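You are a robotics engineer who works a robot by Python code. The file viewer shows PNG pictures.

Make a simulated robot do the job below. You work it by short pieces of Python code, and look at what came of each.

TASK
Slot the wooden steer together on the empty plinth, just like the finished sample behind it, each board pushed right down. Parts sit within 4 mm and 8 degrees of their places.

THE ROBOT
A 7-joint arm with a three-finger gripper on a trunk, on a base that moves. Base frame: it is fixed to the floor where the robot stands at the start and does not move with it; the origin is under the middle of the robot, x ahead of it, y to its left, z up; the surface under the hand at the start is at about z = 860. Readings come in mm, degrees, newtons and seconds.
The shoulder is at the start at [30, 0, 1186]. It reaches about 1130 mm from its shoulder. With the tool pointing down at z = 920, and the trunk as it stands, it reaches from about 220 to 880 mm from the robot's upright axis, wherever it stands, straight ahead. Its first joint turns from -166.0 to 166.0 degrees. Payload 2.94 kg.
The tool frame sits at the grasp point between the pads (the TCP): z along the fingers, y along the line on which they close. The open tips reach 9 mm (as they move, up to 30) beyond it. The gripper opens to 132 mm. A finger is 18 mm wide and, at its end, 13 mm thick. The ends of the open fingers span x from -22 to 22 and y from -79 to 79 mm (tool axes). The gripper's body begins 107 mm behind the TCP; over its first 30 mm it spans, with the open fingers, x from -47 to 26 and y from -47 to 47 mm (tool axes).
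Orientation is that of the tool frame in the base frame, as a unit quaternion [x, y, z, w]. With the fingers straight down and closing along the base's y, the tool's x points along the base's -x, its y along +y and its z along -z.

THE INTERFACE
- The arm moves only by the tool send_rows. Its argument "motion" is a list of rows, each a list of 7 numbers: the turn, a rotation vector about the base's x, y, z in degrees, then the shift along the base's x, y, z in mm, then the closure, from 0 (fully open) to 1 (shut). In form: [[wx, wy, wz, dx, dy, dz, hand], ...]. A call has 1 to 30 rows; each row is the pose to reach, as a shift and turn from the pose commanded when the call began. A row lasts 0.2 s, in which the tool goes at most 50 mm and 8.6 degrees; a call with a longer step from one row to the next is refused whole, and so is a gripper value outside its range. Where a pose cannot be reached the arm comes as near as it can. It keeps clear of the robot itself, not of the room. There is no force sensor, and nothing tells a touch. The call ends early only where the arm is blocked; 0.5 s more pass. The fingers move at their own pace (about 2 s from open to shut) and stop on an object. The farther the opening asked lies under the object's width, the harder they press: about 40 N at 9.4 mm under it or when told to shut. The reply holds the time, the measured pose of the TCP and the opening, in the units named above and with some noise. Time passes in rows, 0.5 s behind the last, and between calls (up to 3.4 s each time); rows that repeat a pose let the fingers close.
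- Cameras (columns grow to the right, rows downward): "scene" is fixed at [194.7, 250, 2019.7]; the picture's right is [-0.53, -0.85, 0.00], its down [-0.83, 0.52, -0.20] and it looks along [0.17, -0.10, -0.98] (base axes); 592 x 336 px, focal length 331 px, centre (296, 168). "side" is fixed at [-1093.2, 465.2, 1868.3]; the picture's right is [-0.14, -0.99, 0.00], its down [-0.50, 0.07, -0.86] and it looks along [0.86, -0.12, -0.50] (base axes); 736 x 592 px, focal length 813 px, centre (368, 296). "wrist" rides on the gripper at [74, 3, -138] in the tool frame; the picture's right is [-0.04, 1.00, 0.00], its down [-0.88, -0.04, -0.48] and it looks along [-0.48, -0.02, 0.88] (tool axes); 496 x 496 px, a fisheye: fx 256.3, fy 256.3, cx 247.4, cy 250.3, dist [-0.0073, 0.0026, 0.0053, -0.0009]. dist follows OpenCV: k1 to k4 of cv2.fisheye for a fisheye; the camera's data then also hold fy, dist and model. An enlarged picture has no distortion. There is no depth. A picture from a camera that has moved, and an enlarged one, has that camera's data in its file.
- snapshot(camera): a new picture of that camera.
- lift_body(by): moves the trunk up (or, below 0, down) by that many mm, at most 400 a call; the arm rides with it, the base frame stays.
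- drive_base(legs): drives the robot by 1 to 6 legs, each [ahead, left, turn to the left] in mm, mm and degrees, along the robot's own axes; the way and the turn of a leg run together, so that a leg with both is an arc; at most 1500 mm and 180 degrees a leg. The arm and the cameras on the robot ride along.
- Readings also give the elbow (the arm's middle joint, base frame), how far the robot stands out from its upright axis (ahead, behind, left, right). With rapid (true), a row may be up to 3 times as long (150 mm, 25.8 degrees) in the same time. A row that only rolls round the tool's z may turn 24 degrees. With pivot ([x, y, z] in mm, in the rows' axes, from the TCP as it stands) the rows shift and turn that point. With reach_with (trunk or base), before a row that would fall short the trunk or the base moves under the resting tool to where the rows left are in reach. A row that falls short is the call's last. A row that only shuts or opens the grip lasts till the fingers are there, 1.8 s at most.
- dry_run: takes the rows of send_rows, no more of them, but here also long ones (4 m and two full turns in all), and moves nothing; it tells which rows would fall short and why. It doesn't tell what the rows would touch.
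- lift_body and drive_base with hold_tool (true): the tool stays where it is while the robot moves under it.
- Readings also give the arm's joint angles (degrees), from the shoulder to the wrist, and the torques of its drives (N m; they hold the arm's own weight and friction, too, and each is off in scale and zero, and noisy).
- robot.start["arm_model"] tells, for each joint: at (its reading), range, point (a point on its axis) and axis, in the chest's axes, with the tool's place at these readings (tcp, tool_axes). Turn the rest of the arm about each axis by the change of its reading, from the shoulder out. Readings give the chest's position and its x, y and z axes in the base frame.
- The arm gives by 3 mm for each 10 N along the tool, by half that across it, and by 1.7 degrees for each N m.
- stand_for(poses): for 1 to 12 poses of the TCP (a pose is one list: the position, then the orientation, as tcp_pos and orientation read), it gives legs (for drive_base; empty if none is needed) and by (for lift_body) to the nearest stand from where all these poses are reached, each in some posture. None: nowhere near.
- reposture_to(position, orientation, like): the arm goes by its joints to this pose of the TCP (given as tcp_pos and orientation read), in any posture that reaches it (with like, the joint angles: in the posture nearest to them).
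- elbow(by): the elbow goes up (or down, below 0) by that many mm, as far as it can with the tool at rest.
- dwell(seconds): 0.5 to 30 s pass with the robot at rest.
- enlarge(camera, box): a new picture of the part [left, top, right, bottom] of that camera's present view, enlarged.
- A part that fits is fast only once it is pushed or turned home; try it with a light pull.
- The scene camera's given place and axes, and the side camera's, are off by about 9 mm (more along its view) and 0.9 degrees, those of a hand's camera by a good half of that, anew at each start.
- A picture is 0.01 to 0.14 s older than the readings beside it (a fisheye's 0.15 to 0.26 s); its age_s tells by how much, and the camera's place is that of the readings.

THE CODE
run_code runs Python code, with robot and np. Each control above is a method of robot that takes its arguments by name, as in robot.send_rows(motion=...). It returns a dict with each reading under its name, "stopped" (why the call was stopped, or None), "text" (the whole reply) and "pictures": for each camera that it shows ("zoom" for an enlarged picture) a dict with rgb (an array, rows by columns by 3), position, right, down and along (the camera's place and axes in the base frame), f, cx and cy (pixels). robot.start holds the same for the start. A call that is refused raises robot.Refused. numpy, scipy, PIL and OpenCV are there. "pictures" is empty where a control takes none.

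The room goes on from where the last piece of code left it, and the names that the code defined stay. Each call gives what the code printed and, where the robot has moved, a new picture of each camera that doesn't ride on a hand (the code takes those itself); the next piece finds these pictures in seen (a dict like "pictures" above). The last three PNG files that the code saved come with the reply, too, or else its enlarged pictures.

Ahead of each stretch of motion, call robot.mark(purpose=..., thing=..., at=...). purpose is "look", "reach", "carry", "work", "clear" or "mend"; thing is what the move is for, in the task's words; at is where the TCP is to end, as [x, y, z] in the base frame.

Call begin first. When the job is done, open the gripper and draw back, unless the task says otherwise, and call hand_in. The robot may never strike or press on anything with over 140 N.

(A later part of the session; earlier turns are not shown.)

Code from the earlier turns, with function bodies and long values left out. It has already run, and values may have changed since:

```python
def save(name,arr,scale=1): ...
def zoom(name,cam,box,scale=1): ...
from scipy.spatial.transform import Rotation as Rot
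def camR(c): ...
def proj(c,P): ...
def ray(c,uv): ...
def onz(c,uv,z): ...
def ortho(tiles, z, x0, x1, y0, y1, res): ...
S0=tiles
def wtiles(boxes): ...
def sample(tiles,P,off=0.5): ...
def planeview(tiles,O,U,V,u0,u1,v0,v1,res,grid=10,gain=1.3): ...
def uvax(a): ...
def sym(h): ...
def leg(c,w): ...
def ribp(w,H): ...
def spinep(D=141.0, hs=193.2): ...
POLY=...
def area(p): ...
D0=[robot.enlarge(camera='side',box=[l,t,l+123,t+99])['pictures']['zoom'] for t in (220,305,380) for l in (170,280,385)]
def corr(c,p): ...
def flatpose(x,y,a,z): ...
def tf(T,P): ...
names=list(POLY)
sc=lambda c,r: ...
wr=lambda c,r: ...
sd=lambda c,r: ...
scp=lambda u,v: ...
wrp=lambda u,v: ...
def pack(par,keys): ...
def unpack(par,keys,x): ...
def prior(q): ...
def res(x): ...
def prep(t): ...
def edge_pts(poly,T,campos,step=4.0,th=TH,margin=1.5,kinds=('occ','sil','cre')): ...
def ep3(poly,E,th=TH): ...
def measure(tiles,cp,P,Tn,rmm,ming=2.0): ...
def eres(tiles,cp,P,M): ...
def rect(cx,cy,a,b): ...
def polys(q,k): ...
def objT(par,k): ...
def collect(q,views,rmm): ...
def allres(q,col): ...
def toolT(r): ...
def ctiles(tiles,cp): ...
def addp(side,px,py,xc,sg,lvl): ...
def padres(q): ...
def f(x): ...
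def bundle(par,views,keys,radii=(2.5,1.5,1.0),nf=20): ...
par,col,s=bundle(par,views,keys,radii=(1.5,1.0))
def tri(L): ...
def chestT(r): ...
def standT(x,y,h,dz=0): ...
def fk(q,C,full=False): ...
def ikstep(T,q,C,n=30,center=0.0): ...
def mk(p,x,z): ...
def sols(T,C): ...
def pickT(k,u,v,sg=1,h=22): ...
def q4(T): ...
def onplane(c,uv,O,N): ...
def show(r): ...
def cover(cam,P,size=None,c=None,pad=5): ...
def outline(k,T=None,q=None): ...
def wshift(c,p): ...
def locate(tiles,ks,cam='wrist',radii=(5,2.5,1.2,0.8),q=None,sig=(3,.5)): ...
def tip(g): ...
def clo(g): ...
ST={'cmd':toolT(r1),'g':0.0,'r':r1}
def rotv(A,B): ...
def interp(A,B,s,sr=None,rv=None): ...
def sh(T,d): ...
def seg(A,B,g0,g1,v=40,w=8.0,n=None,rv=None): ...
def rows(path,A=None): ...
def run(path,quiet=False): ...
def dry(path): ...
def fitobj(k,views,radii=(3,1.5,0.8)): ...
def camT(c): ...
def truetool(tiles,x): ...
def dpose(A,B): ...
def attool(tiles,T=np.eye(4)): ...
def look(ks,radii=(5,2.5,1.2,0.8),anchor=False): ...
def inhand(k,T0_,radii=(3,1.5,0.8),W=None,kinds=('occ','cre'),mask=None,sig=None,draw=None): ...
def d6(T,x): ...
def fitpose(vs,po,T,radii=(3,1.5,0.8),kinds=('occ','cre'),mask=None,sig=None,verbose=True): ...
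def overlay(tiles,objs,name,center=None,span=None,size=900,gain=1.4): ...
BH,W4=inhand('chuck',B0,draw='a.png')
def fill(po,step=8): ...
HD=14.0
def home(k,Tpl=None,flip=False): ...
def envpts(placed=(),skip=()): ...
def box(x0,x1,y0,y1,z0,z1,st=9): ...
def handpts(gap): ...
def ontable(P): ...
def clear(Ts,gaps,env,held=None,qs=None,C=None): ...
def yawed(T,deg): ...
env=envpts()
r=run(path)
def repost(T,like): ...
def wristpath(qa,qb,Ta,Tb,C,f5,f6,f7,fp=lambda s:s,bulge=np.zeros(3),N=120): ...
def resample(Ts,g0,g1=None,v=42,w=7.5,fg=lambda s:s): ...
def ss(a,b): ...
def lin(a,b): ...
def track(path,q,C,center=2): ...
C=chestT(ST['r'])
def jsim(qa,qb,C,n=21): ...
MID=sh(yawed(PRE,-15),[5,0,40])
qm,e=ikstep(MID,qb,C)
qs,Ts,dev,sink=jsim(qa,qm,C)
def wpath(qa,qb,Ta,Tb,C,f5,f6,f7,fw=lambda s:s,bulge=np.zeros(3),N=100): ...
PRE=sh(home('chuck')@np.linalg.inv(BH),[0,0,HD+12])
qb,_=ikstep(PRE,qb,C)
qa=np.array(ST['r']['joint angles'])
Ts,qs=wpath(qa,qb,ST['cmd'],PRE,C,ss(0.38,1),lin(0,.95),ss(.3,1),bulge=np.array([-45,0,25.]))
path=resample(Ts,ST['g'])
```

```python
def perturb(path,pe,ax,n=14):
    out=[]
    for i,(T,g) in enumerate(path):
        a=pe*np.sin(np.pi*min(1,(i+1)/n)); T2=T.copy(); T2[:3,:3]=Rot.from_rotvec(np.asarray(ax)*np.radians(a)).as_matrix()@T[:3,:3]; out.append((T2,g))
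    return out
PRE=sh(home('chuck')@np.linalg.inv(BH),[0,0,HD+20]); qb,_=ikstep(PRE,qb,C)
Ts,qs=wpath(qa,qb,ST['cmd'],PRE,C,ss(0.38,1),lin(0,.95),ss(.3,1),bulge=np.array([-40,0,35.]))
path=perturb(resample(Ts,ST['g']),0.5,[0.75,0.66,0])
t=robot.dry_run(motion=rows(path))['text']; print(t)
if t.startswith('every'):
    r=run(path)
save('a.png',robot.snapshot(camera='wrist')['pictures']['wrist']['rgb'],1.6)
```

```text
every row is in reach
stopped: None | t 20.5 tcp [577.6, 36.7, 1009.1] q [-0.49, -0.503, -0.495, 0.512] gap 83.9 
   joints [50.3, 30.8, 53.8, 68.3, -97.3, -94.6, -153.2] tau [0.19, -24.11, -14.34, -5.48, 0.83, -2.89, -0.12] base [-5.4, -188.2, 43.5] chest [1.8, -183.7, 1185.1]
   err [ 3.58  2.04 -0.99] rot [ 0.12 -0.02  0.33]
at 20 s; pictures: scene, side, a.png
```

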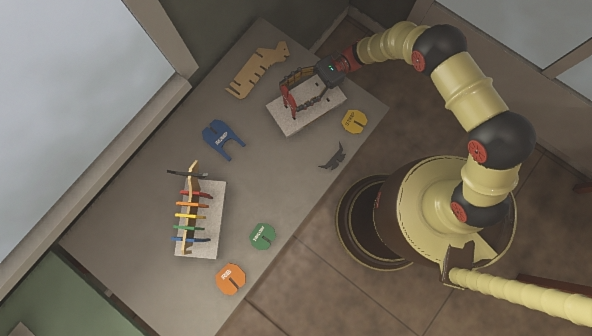

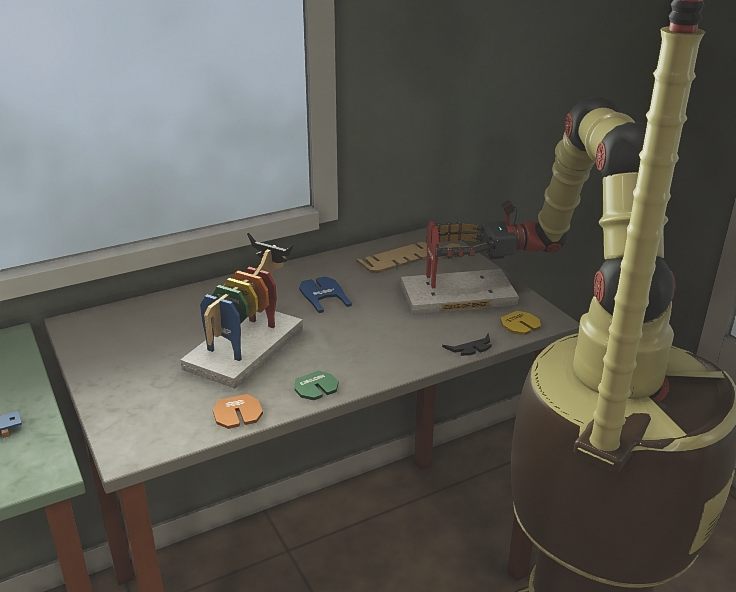

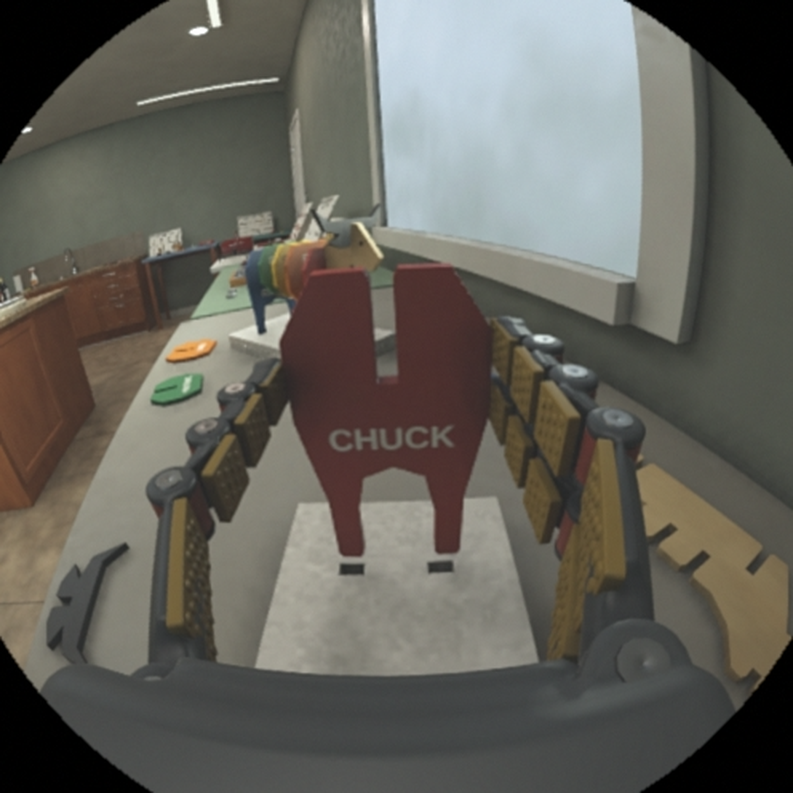

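```python
def rel(k,T,flip=False):
    """pose error against home, in plinth axes (toward tail, away from robot, up), at the board's origin"""
    Hm=home(k,flip=flip); Rp=objT(par,'plinth')[:3,:3]; d=dpose(Hm,T); return np.r_[d[:3]@Rp,d[3:]@Rp]
def measure_all(k,B,ks,flip=False,draw='a.png',mask=None,kinds=('occ','cre'),radii=(6,3,1.5,0.8),fixed=True,center=None,span=None,others=()):
    W=cover('wrist',np.vstack([outline(j) for j in ks]+[outline(k,ST['cmd']@B)]))
    x=locate(W,ks,radii=radii,sig=(6,1)); T=truetool(W,x); print('tool true-cmd',dpose(ST['cmd'],T))
    B2,_=inhand(k,B,W=W,mask=mask,kinds=kinds); Tb=T@B2; print('wrist  rel',rel(k,Tb,flip))
    po=POLY[k]*par['scale'][0]; out={'T':T,'B':B2,'Tb':Tb,'W':W,'x':x}
    ims=[overlay(ctiles(W,x),[(po,Tb)]+[(p,objT(par,'plinth')) for p in polys(par,'plinth')[1:]]+list(others),None,size=700,center=Tb[:3,3] if center is None else center,span=span or 160)]
    if fixed:
        D=cover('side',outline(k,Tb)); S=cover('scene',outline(k,Tb)); out['D']=D; out['S']=S
        for t,c in((D,'side'),(S,'scene')): ims.append(overlay(ctiles(t,par[c]),[(po,Tb)]+[(p,objT(par,'plinth')) for p in polys(par,'plinth')[1:]]+list(others),None,size=700,center=tf(Tb,np.r_[po.mean(0),0]),span=200))
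    save(draw,np.hstack(ims)); return out
m=measure_all('chuck',BH,['plinth','horn','spine','sirloin','rib'],radii=(8,4,2,1,0.8))
```

```text
locate [ 4.41  1.18  9.    0.08 -0.09  0.37] n 437 med 0.086 world shift [ 1.73 -3.27 -1.05] turn [-0.21  0.05  0.  ]
tool true-cmd [ 3.21 -0.64 -2.63 -0.09  0.08  0.34]
fit d [ 0.04  0.05 -0.06  0.05 -0.21  0.05] sd [0.04 0.11 0.13 0.16 0.23 0.05] [(167, 0.06)]
wrist  rel [ 0.74  3.   31.38 -0.03 -0.03  0.13]
at 20 s; pictures: none, as the robot has not moved
```

View /workdir/runs/start0/a.png

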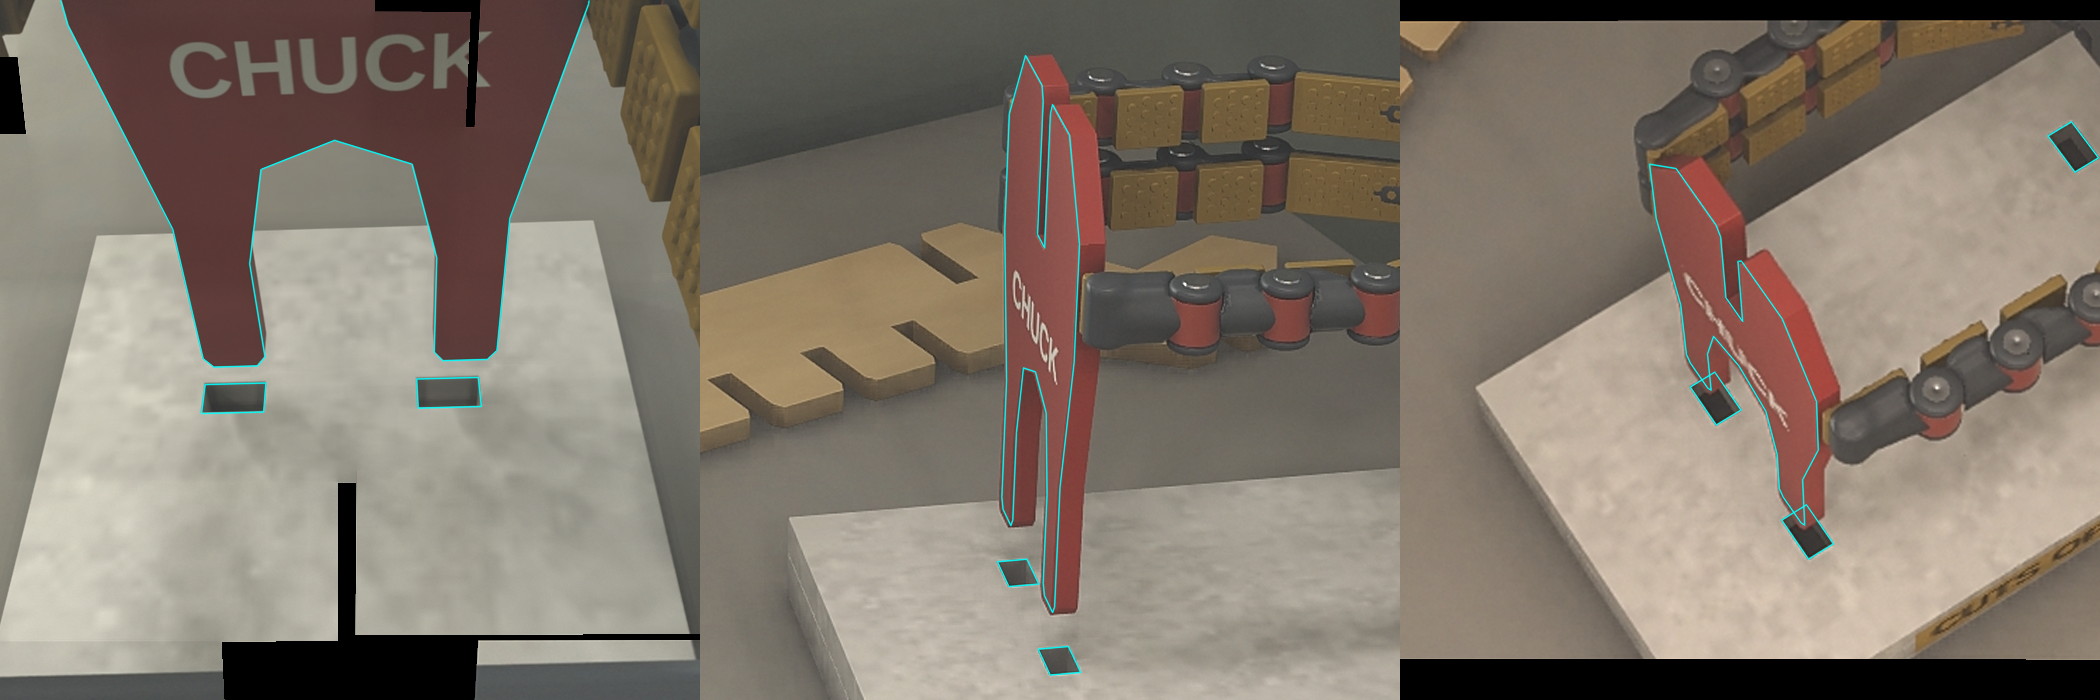

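```python
def joint(k,m,flip=False,mask=None,kinds=('occ','cre','sil')):
    po=POLY[k]*par['scale'][0]
    Tf,_=fitpose([(m['D'],par['side']),(m['S'],par['scene'])],po,m['Tb'],radii=(1.5,0.9),kinds=kinds,mask=mask); print('fixed  rel',rel(k,Tf,flip))
    Tj,_=fitpose([(m['W'],m['x']),(m['D'],par['side']),(m['S'],par['scene'])],po,m['Tb'],radii=(1.2,0.8),kinds=kinds,mask=mask); print('joint  rel',rel(k,Tj,flip))
    m['Tj']=Tj; return Tj
def measure_all(k,B,ks,flip=False,draw='a.png',mask=None,kinds=('occ','cre'),radii=(6,3,1.5,0.8),center=None,span=None,others=(),T0_=None):
    T0_=ST['cmd'] if T0_ is None else T0_
    W=cover('wrist',np.vstack([outline(j) for j in ks]+[outline(k,T0_@B)]))
    x=locate(W,ks,radii=radii,sig=(6,1)); T=truetool(W,x); print('tool true-cmd',dpose(ST['cmd'],T))
    B2,_=inhand(k,B,W=W,mask=mask,kinds=kinds); Tb=T@B2; print('wrist  rel',rel(k,Tb,flip))
    po=POLY[k]*par['scale'][0]; m={'T':T,'B':B2,'Tb':Tb,'W':W,'x':x,'D':cover('side',outline(k,Tb)),'S':cover('scene',outline(k,Tb))}
    Tj=joint(k,m,flip,mask); ob=[(po,Tj)]+[(p,objT(par,'plinth')) for p in polys(par,'plinth')[1:]]+list(others)
    ims=[overlay(ctiles(W,x),ob,None,size=530,center=Tb[:3,3] if center is None else center,span=span or 130)]
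    for t,c in((m['D'],'side'),(m['S'],'scene')): ims.append(overlay(ctiles(t,par[c]),ob,None,size=530,center=tf(Tb,np.r_[po.mean(0),0]),span=np.ptp(po,axis=0).max()*1.25))
    save(draw,np.hstack(ims)); return m
Tj=joint('chuck',m)
def goal(k,Tb,up,flip=False,off=(0,0)):
    """command pose that takes the board from Tb to 'up' mm above home"""
    Rp=objT(par,'plinth')[:3,:3]
    return sh(home(k,flip=flip),Rp@[off[0],off[1],up])@np.linalg.inv(Tb)@ST['cmd']
ST['cmd']=m['T'].copy()
r=run(seg(ST['cmd'],goal('chuck',Tj,HD+3),ST['g'],ST['g'],n=3))
m=measure_all('chuck',m['B'],['plinth','horn','spine','sirloin','rib'])
```

```text
fit d [-0.83 -0.03 -0.75  0.3  -0.09  0.14] sd [0.16 0.16 0.05 0.04 0.04 0.12] [(313, 0.11), (247, 0.15)]
fixed  rel [-0.37  2.33 31.35  0.11  0.26  0.04]
fit d [-0.04 -0.44 -0.51  0.31 -0.06  0.02] sd [0.04 0.07 0.02 0.03 0.04 0.06] [(169, 0.16), (312, 0.12), (249, 0.21)]
joint  rel [-0.13  2.98 30.95 -0.02  0.27  0.07]
stopped: None | t 21.5 tcp [573.4, 35.4, 995.6] q [-0.489, -0.504, -0.494, 0.513] gap 83.9 
   joints [50.5, 32.0, 54.4, 67.8, -97.5, -94.5, -154.4] tau [1.09, -23.82, -13.92, -5.43, 0.74, -2.86, -0.16] base [-5.4, -188.2, 43.5] chest [1.8, -183.8, 1185.2]
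   err [-0.79  1.07  1.97] rot [ 0.49 -0.09  0.29]
locate [ 2.18  0.06 10.87  0.06 -0.15  0.27] n 453 med 0.086 world shift [-0.56 -1.17 -0.81] turn [-0.23 -0.02  0.1 ]
tool true-cmd [-2.29  0.13  0.14  0.31  0.07  0.07]
fit d [ 0.01  0.01  0.01 -0.    0.06 -0.02] sd [0.04 0.11 0.13 0.17 0.24 0.05] [(168, 0.05)]
wrist  rel [ 0.15 -2.42 17.72 -0.09 -0.    0.18]
fit d [ 0.44 -0.04  0.97  0.27 -0.15  0.23] sd [0.16 0.16 0.06 0.04 0.04 0.12] [(314, 0.12), (229, 0.13)]
fixed  rel [ 0.79 -1.71 17.68  0.14  0.27  0.03]
fit d [ 0.06  0.29  0.82  0.34 -0.17 -0.02] sd [0.04 0.08 0.02 0.03 0.04 0.05] [(170, 0.16), (314, 0.12), (227, 0.15)]
joint  rel [ 0.56 -2.39 18.01 -0.12  0.33  0.01]
at 22 s; pictures: scene, side, a.png
```

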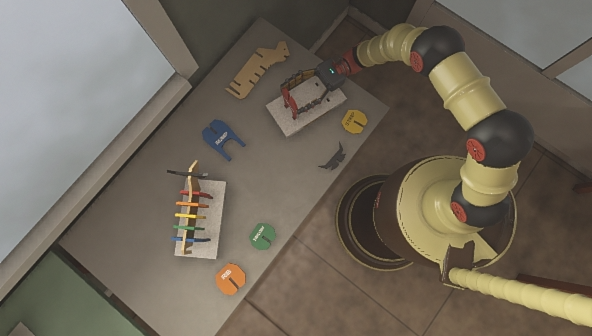

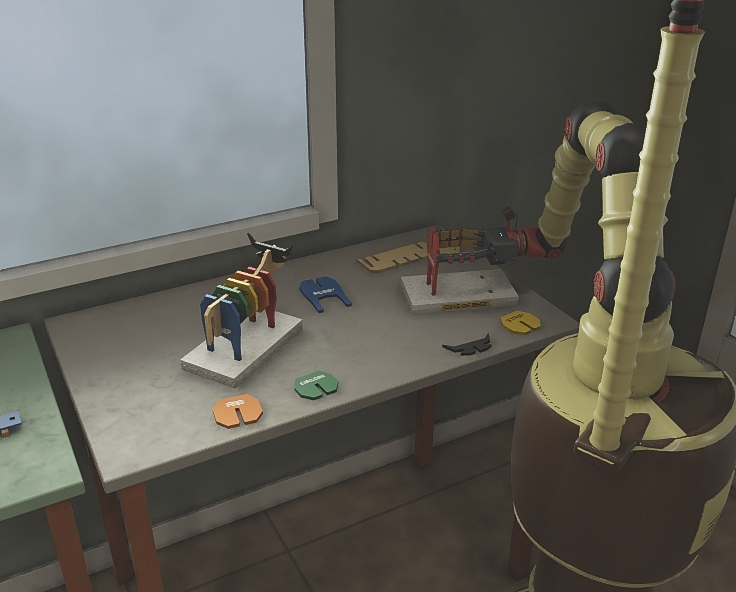

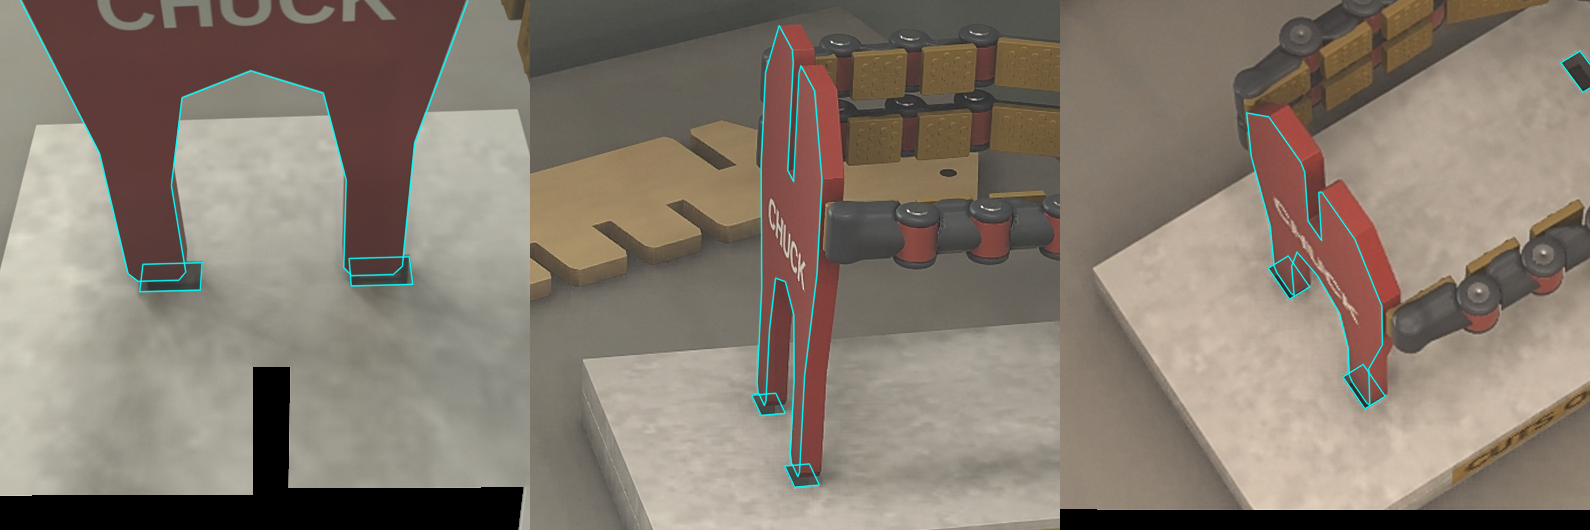

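```python
r=robot.dwell(seconds=0.5); show(r); ST['r']=r
m=measure_all('chuck',m['B'],['plinth','horn','spine','sirloin','rib'])
```

```text
stopped: None | t 22.0 tcp [573.3, 35.2, 995.5] q [-0.49, -0.503, -0.494, 0.512] gap 83.9 
   joints [50.6, 32.0, 54.4, 67.7, -97.6, -94.5, -154.4] tau [0.38, -23.8, -14.09, -5.5, 0.8, -2.98, -0.07] base [-5.4, -188.2, 43.5] chest [1.8, -183.8, 1185.1]
locate [ 2.29  0.06 10.71  0.03 -0.12  0.24] n 447 med 0.086 world shift [-0.44 -1.31 -0.75] turn [-0.26 -0.06  0.09]
tool true-cmd [-2.19 -0.25  0.01  0.27  0.02  0.05]
fit d [ 0.    0.    0.01 -0.09 -0.09 -0.01] sd [0.04 0.11 0.13 0.17 0.24 0.05] [(167, 0.06)]
wrist  rel [ 0.72 -2.26 17.57 -0.06 -0.13  0.08]
fit d [ 0.37 -0.21  0.89  0.37 -0.03  0.28] sd [0.15 0.16 0.05 0.04 0.04 0.12] [(314, 0.11), (243, 0.14)]
fixed  rel [ 1.17 -1.56 17.36  0.21  0.24  0.05]
fit d [ 0.05  0.15  0.76  0.42 -0.05 -0.  ] sd [0.04 0.08 0.02 0.03 0.04 0.05] [(169, 0.13), (315, 0.12), (241, 0.16)]
joint  rel [ 0.98 -2.21 17.72 -0.07  0.29  0.03]
at 22 s; pictures: scene, side, a.png
```

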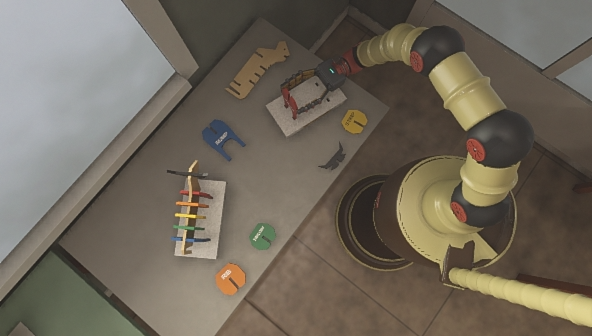

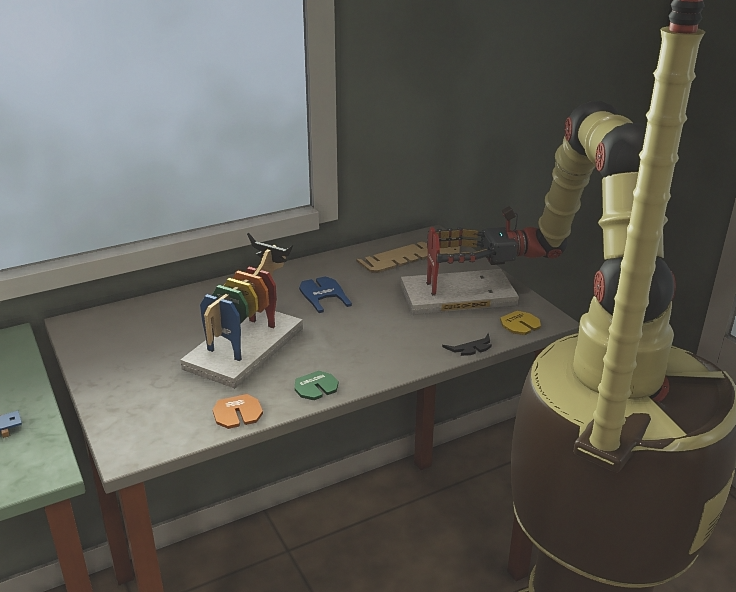

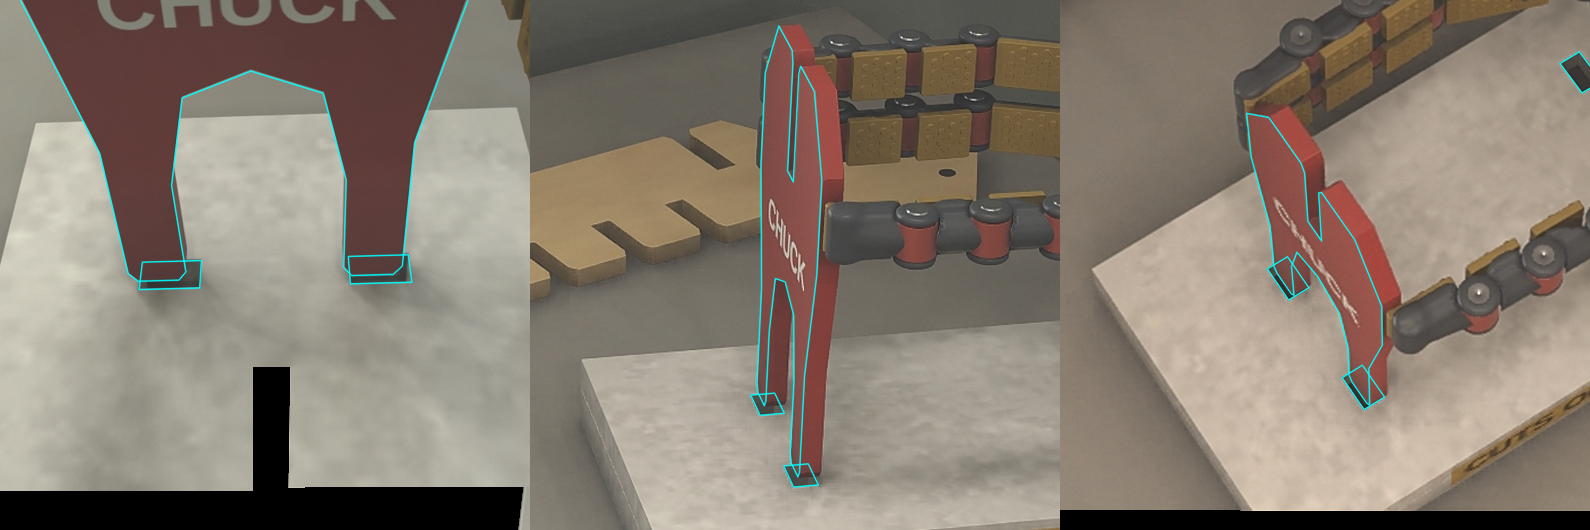

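```python
RP=objT(par,'plinth')[:3,:3]
def nudge(d,n=2,hold=1,g=None):
    T=sh(ST['cmd'],RP@np.asarray(d,float)); g=ST['g'] if g is None else g
    return run(seg(ST['cmd'],T,ST['g'],g,n=n)+[(T,g)]*hold)
r=nudge([-0.8,1.5,-2.3])
m=measure_all('chuck',m['B'],['plinth','horn','spine','sirloin','rib'])
```

```text
stopped: None | t 22.7 tcp [574.0, 36.1, 993.1] q [-0.49, -0.503, -0.494, 0.513] gap 83.9 
   joints [50.5, 32.3, 54.3, 67.5, -97.5, -94.5, -154.4] tau [-0.03, -23.63, -14.39, -5.47, 0.86, -2.91, -0.13] base [-5.4, -188.2, 43.5] chest [1.9, -183.8, 1185.1]
   err [-1.67  0.94  1.77] rot [0.48 0.03 0.17]
locate [ 2.2  -0.38  9.66  0.02 -0.11  0.36] n 450 med 0.085 world shift [-0.47 -2.04  0.13] turn [-0.27  0.04  0.02]
tool true-cmd [-3.6  -1.01  2.2   0.26  0.02  0.05]
fit d [-0.01 -0.06 -0.07  0.02  0.14  0.01] sd [0.04 0.11 0.13 0.17 0.25 0.05] [(167, 0.05)]
wrist  rel [ 0.57 -2.17 17.4  -0.04 -0.11  0.22]
fit d [ 0.68 -1.01  0.43  0.38 -0.16  0.2 ] sd [0.15 0.16 0.06 0.04 0.04 0.12] [(314, 0.12), (241, 0.13)]
fixed  rel [ 0.55 -1.26 16.39  0.15  0.27  0.06]
fit d [ 0.01 -0.05  0.19  0.39 -0.16 -0.01] sd [0.03 0.07 0.02 0.03 0.04 0.05] [(169, 0.09), (313, 0.14), (244, 0.14)]
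joint  rel [ 0.29 -2.17 17.35 -0.05  0.28  0.06]
at 23 s; pictures: scene, side, a.png
```

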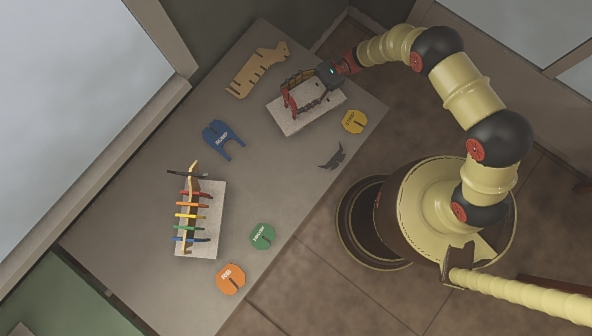

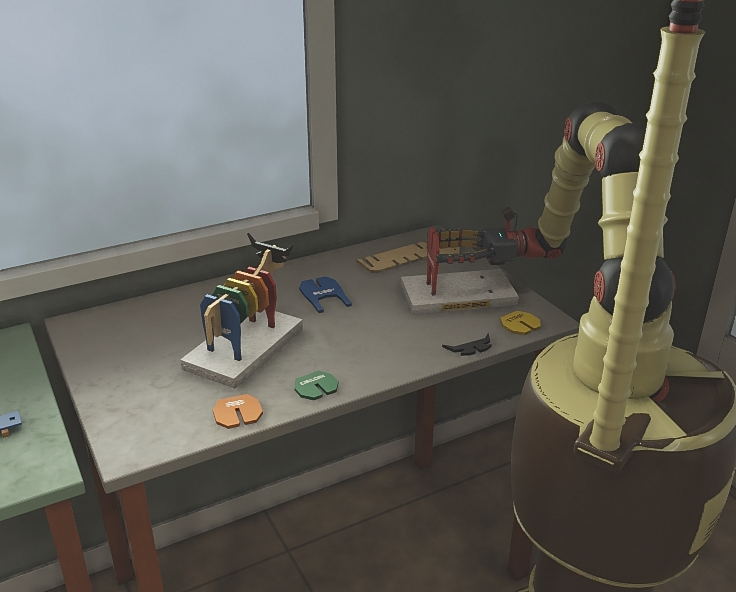

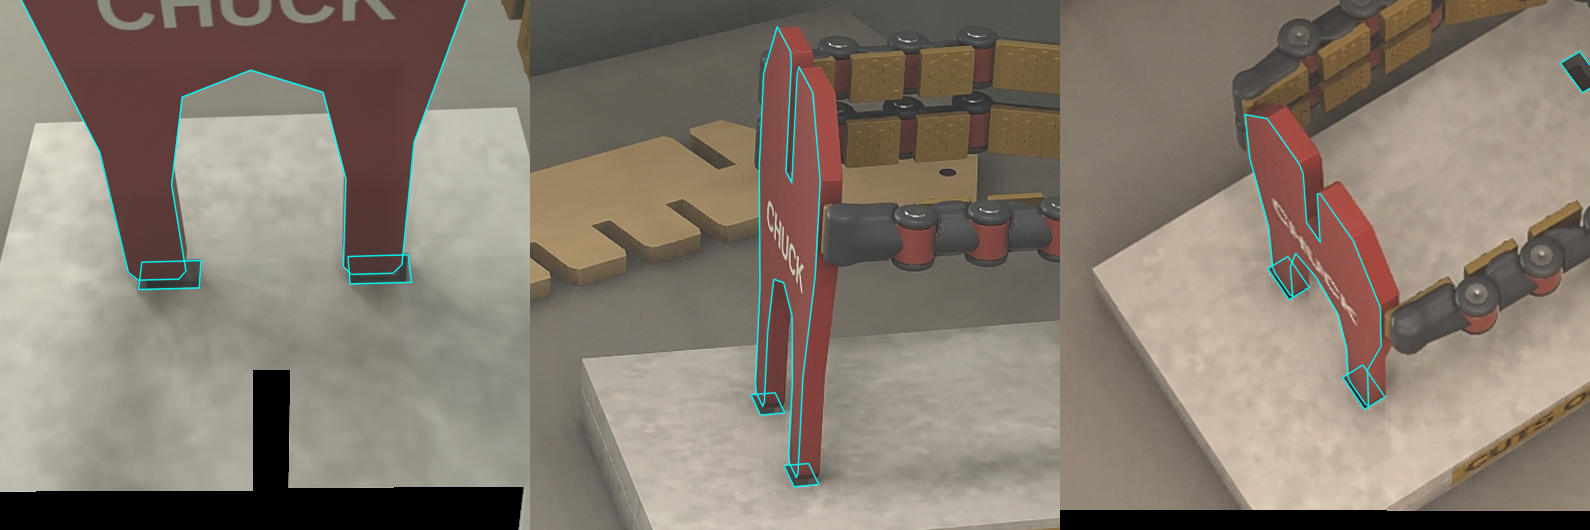

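```python
m=measure_all('chuck',m['B'],['plinth','horn','spine','sirloin','rib']); print(m['W'][0]['age_s'],m['D'][0]['age_s'],m['S'][0]['age_s'], m['W'][0]['position'])
```

```text
locate [ 2.2  -0.38  9.66  0.02 -0.11  0.36] n 449 med 0.084 world shift [-0.47 -2.04  0.13] turn [-0.27  0.04  0.02]
tool true-cmd [-3.6  -1.01  2.19  0.26  0.02  0.05]
fit d [-0.    0.    0.    0.01  0.   -0.  ] sd [0.04 0.11 0.13 0.17 0.24 0.05] [(167, 0.06)]
wrist  rel [ 0.56 -2.16 17.4  -0.04 -0.1   0.22]
fit d [ 0.7  -1.03  0.44  0.37 -0.16  0.21] sd [0.15 0.16 0.06 0.04 0.04 0.12] [(314, 0.12), (241, 0.14)]
fixed  rel [ 0.55 -1.2  16.37  0.17  0.27  0.07]
fit d [ 0.01 -0.06  0.19  0.39 -0.16 -0.01] sd [0.03 0.07 0.02 0.03 0.04 0.05] [(171, 0.09), (312, 0.14), (242, 0.15)]
joint  rel [ 0.29 -2.17 17.34 -0.06  0.28  0.06]
0.242 0.08 0.091 [ 580.8 -102.5 1065.9]
at 23 s; pictures: a.png
```

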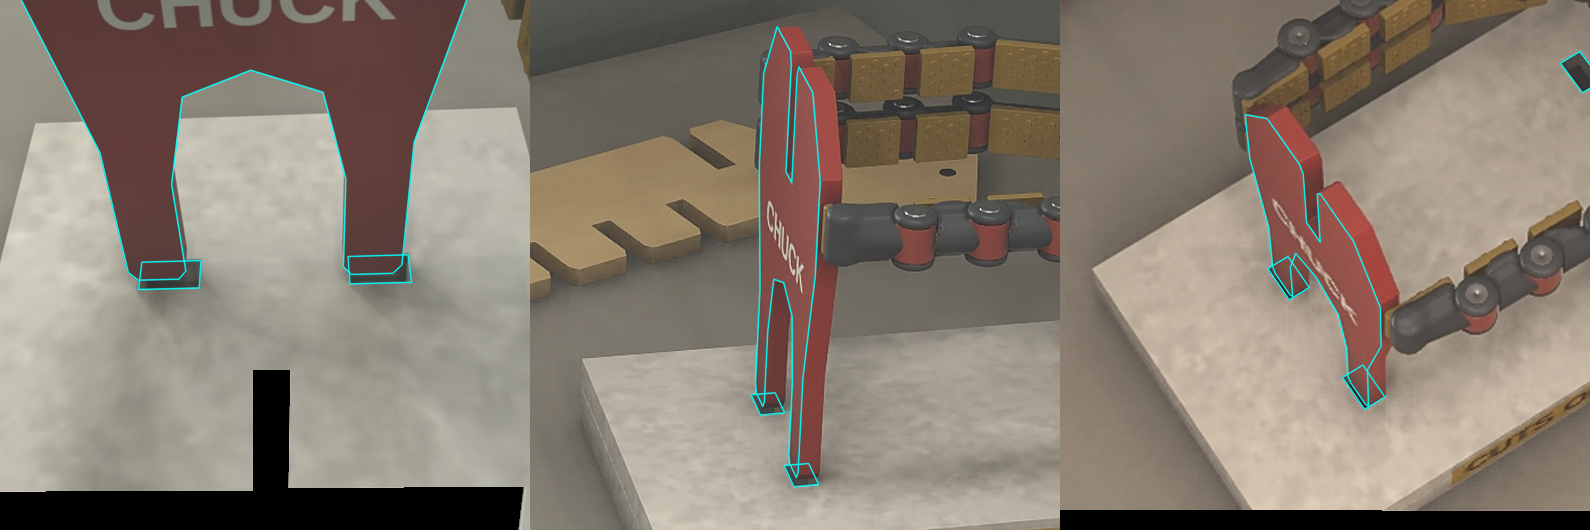

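```python
def settle(t=0.5):
    r=robot.dwell(seconds=t); ST['r']=r; show(r); return r
settle()
m=measure_all('chuck',m['B'],['plinth','horn','spine','sirloin','rib'])
```

```text
stopped: None | t 23.2 tcp [574.0, 36.1, 993.1] q [-0.49, -0.503, -0.494, 0.512] gap 83.9 
   joints [50.5, 32.3, 54.3, 67.5, -97.5, -94.5, -154.4] tau [0.48, -23.79, -14.38, -5.41, 0.81, -3.03, -0.08] base [-5.4, -188.2, 43.5] chest [1.8, -183.8, 1185.1]
locate [ 3.13  0.42 10.63  0.04 -0.14  0.36] n 454 med 0.087 world shift [ 0.4  -1.52 -1.07] turn [-0.25  0.05  0.05]
tool true-cmd [-2.75 -0.39  0.99  0.27  0.02  0.06]
fit d [-0.    0.03 -0.01 -0.11 -0.08  0.01] sd [0.04 0.11 0.13 0.17 0.24 0.05] [(168, 0.06)]
wrist  rel [ 0.08 -1.31 16.23 -0.04 -0.21  0.15]
fit d [ 0.36 -0.12  1.02  0.45 -0.11  0.25] sd [0.16 0.16 0.06 0.04 0.04 0.12] [(315, 0.11), (244, 0.16)]
fixed  rel [ 0.56 -0.64 16.12  0.21  0.24  0.05]
fit d [ 0.06  0.24  0.89  0.5  -0.12 -0.01] sd [0.04 0.08 0.02 0.03 0.04 0.05] [(170, 0.17), (314, 0.11), (242, 0.15)]
joint  rel [ 0.37 -1.25 16.47 -0.04  0.29  0.03]
at 23 s; pictures: scene, side, a.png
```

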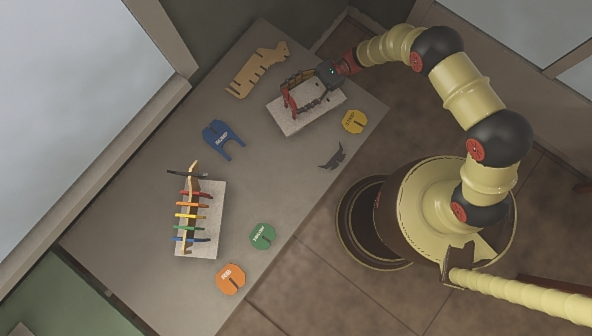

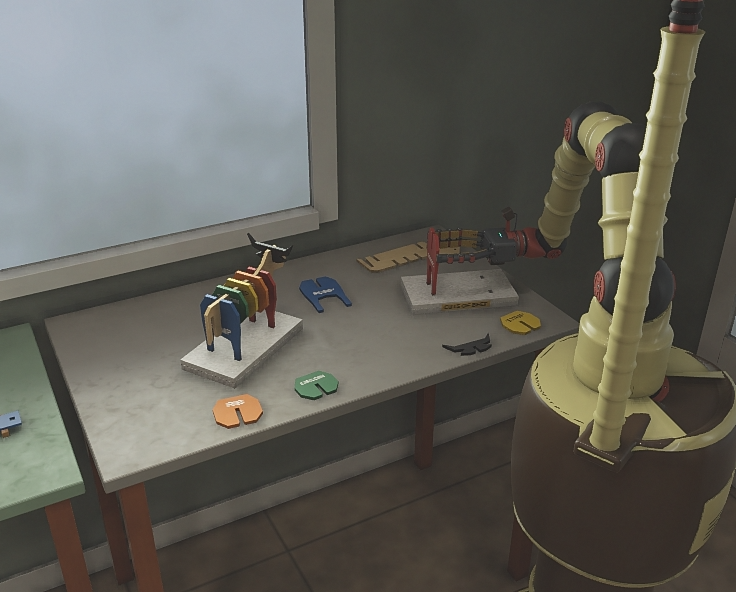

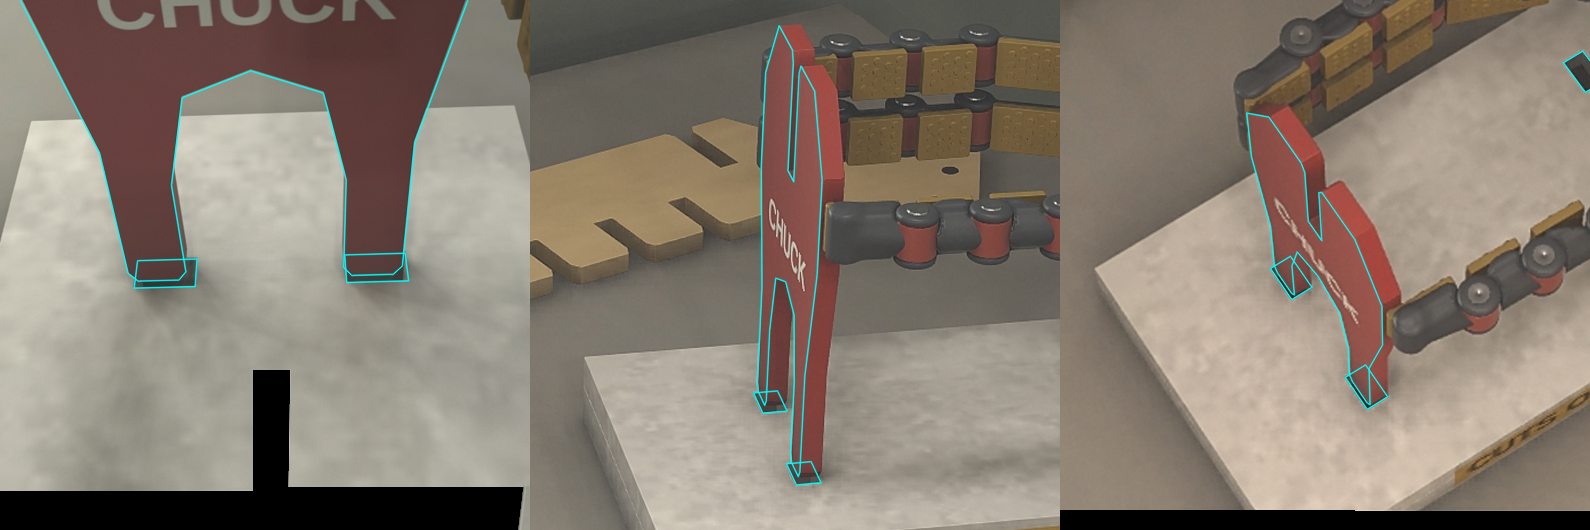

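```python
robot.mark(purpose='work',thing='CHUCK board',at=list(map(float,(home('chuck')@np.linalg.inv(m['B']))[:3,3])))
A=ST['cmd']; P1=sh(A,RP@[-0.45,1.2,-1.5]); P2=sh(P1,[0,0,-6])
r=run(seg(A,P1,ST['g'],ST['g'],n=1)+seg(P1,P2,ST['g'],ST['g'],n=3)); settle()
legmask=lambda P,t:P[:,1]>17
m=measure_all('chuck',m['B'],['plinth','horn','spine','sirloin','rib'],mask=legmask,radii=(4,2,1,.8))
```

```text
stopped: None | t 24.5 tcp [573.7, 36.2, 985.6] q [-0.49, -0.502, -0.495, 0.513] gap 83.9 
   joints [50.5, 33.5, 54.3, 66.7, -97.5, -94.5, -154.7] tau [1.25, -24.14, -14.07, -5.36, 0.78, -2.96, -0.03] base [-5.4, -188.2, 43.5] chest [1.8, -183.7, 1185.1]
   err [-3.17  0.57  1.77] rot [0.6  0.03 0.06]
stopped: None | t 25.0 tcp [573.8, 36.2, 985.6] q [-0.49, -0.503, -0.495, 0.513] gap 83.9 
   joints [50.5, 33.5, 54.3, 66.7, -97.5, -94.5, -154.7] tau [0.83, -24.2, -14.26, -5.48, 0.82, -2.97, -0.08] base [-5.4, -188.2, 43.5] chest [1.8, -183.7, 1185.1]
locate [ 3.69  1.38 12.52  0.1  -0.08  0.3 ] n 470 med 0.089 world shift [ 0.83 -0.28 -2.82] turn [-0.19 -0.02  0.02]
tool true-cmd [-2.51 -0.96  0.38  0.33  0.04  0.05]
fit d [ 0.01 -0.05 -0.01  0.11  0.14 -0.  ] sd [0.04 0.12 0.14 0.33 0.29 0.06] [(150, 0.06)]
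wrist  rel [-0.05  0.09  8.09 -0.06 -0.04  0.28]
fit d [ 0.3  -0.07  1.07  0.34 -0.25  0.24] sd [0.17 0.17 0.06 0.04 0.04 0.13] [(277, 0.11), (214, 0.13)]
fixed  rel [0.61 0.68 8.01 0.17 0.3  0.03]
fit d [ 0.03  0.28  0.95  0.39 -0.27 -0.  ] sd [0.04 0.09 0.03 0.03 0.04 0.06] [(151, 0.19), (278, 0.12), (219, 0.14)]
joint  rel [ 0.44  0.12  8.37 -0.07  0.34  0.01]
at 25 s; pictures: scene, side, a.png
```

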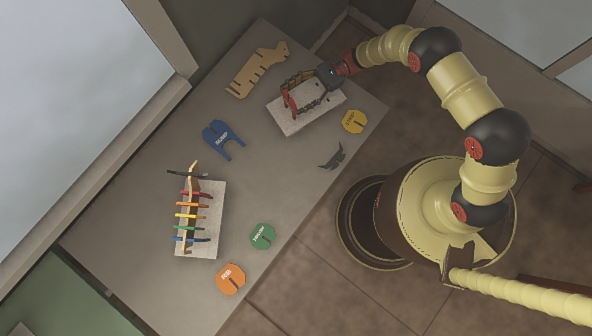

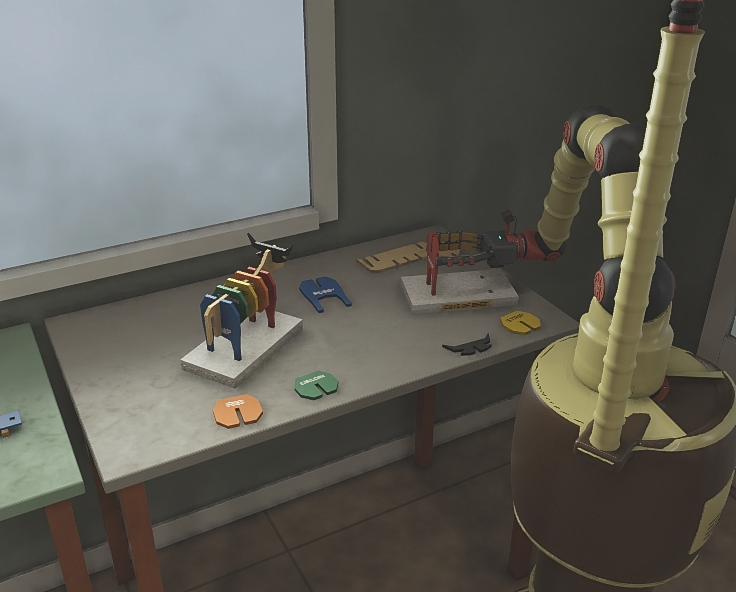

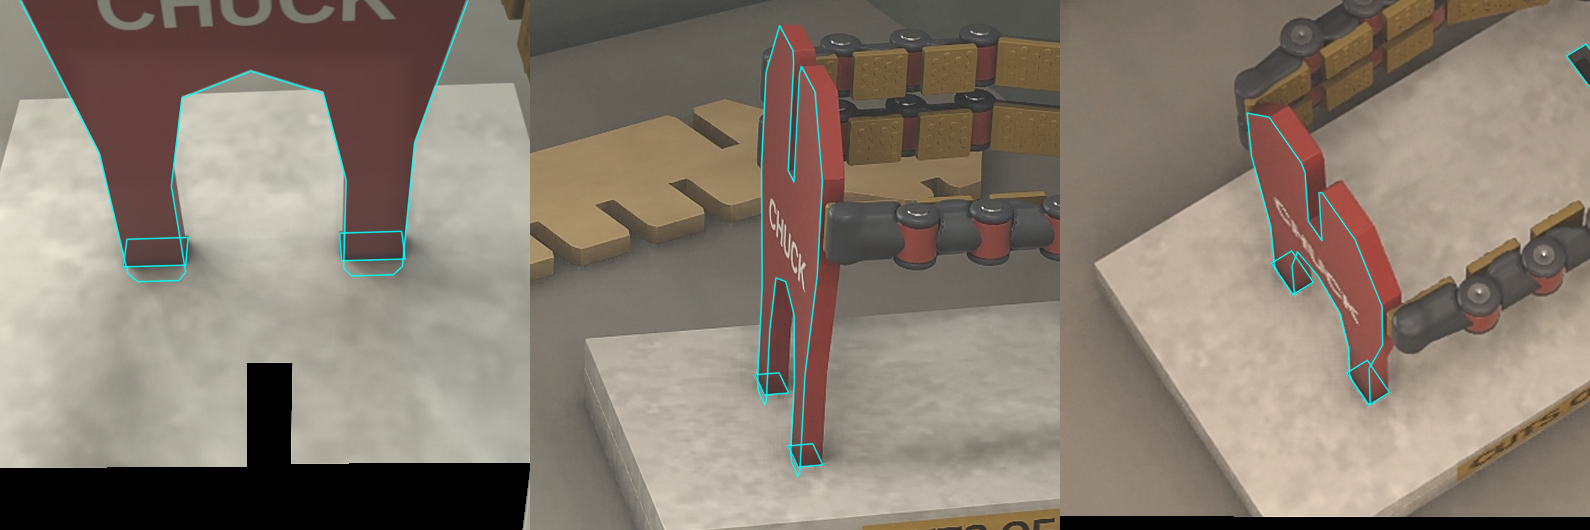

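```python
Ts=objT(par,'samp')
for k in names:
    po=POLY[k]*par['scale'][0]; H=home(k,Ts)
    vm={'rump':30,'chuck':100,'spine':60,'horn':10}.get(k,35)
    T,_=fitpose([(D0,par['side']),(S0,par['scene'])],po,H,radii=(3,1.5,0.9),kinds=('occ','cre','sil'),mask=lambda P,t:P[:,1]>vm,verbose=False)
    d=dpose(H,T); print(k,np.r_[d[:3]@Ts[:3,:3],d[3:]@Ts[:3,:3]])
save('a.png',overlay(ctiles(D0,par['side']),[(POLY[k],home(k,Ts)) for k in names],None,size=1000))
```

```text
rump [ 0.06  0.21  2.4   0.04 -0.09  0.03]
chuck [ 0.03  0.12  2.34  0.19 -0.1  -0.22]
rib [-0.26  0.33  2.2   0.4   0.03 -0.19]
sirloin [ 0.43  0.16  2.11  0.13 -0.49  0.19]
strip [-0.37 -0.12  2.11  0.35  0.11 -0.32]
horn [ 0.61 -0.95  2.04 -0.15 -0.07  0.03]
spine [-0.1   0.18  2.09  0.34 -0.03 -0.04]
at 25 s; pictures: a.png
```

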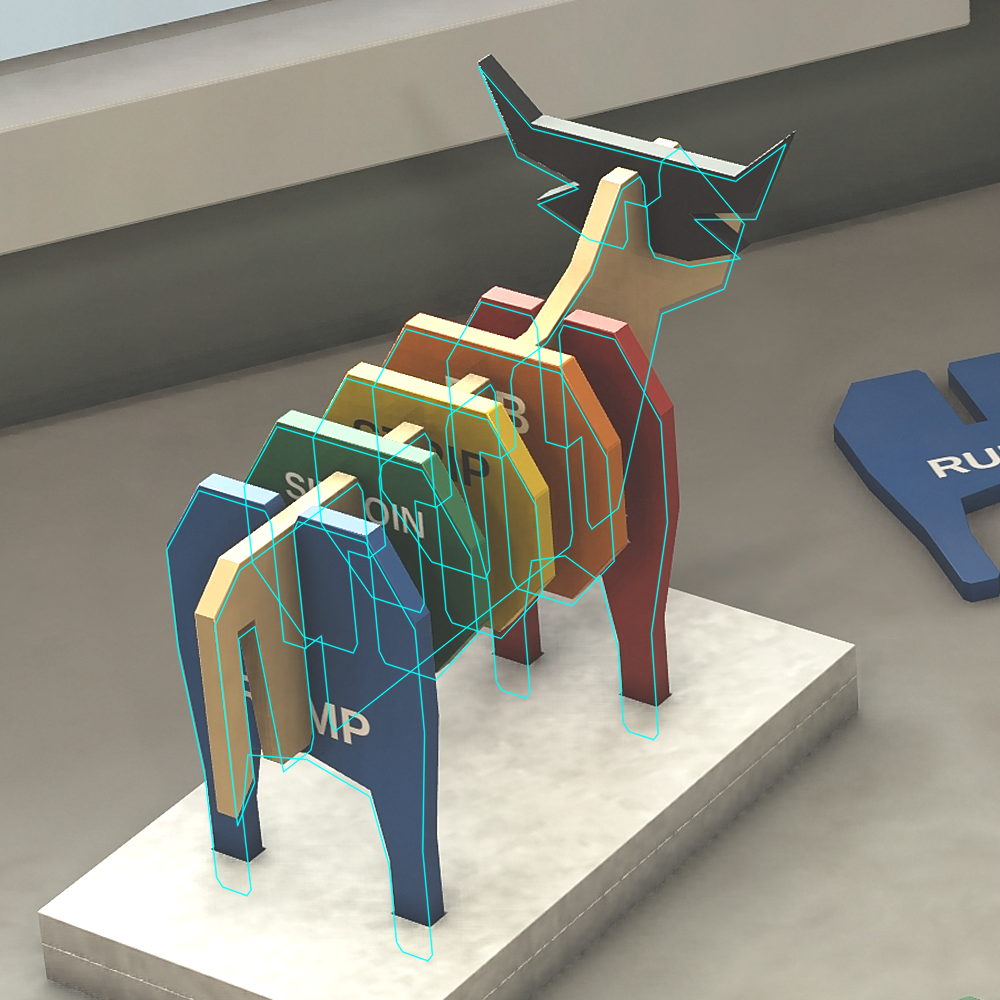

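```python
HD=11.8
A=ST['cmd']; P1=sh(A,RP@[-0.2,0,-9])
r=run(seg(A,P1,ST['g'],ST['g'],n=4)); settle()
m=measure_all('chuck',m['B'],['plinth','horn','spine','sirloin','rib'],mask=legmask,radii=(4,2,1,.8))
```

```text
stopped: None | t 25.9 tcp [574.4, 36.9, 979.8] q [-0.49, -0.503, -0.496, 0.511] gap 83.9 
   joints [50.4, 34.3, 54.4, 66.1, -97.4, -94.5, -155.1] tau [-0.42, -21.0, -11.85, -4.32, -0.04, -0.73, -0.17] base [-5.4, -188.2, 43.5] chest [1.4, -184.1, 1185.3]
   err [-2.46  1.07  4.97] rot [ 0.49 -0.2  -0.06]
stopped: None | t 26.4 tcp [574.5, 36.8, 979.8] q [-0.488, -0.502, -0.496, 0.513] gap 83.9 
   joints [50.4, 34.5, 54.3, 66.0, -97.3, -94.5, -155.0] tau [-0.45, -20.41, -11.64, -4.38, -0.08, -0.15, -0.08] base [-5.4, -188.2, 43.5] chest [1.8, -184.5, 1185.3]
locate [ 2.48  0.08 11.14  0.11 -0.17  0.3 ] n 456 med 0.081 world shift [-0.28 -0.92 -0.98] turn [-0.18  0.02  0.1 ]
tool true-cmd [-2.67 -0.83  3.43  0.54 -0.04  0.04]
fit d [ 0.01  0.05  0.05  0.06 -0.01 -0.03] sd [0.04 0.11 0.14 0.32 0.29 0.06] [(151, 0.06)]
wrist  rel [-0.8   0.06  0.09 -0.01  0.23  0.27]
fit d [ 0.08 -0.01  0.91  0.22 -0.24  0.23] sd [0.17 0.17 0.06 0.04 0.04 0.14] [(278, 0.12), (208, 0.12)]
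fixed  rel [-0.15  0.42  0.08  0.22  0.45  0.02]
fit d [ 0.03  0.16  0.86  0.26 -0.25  0.01] sd [0.04 0.08 0.03 0.03 0.04 0.06] [(154, 0.16), (277, 0.13), (210, 0.15)]
joint  rel [-0.24  0.1   0.25 -0.    0.49  0.02]
at 26 s; pictures: scene, side, a.png
```

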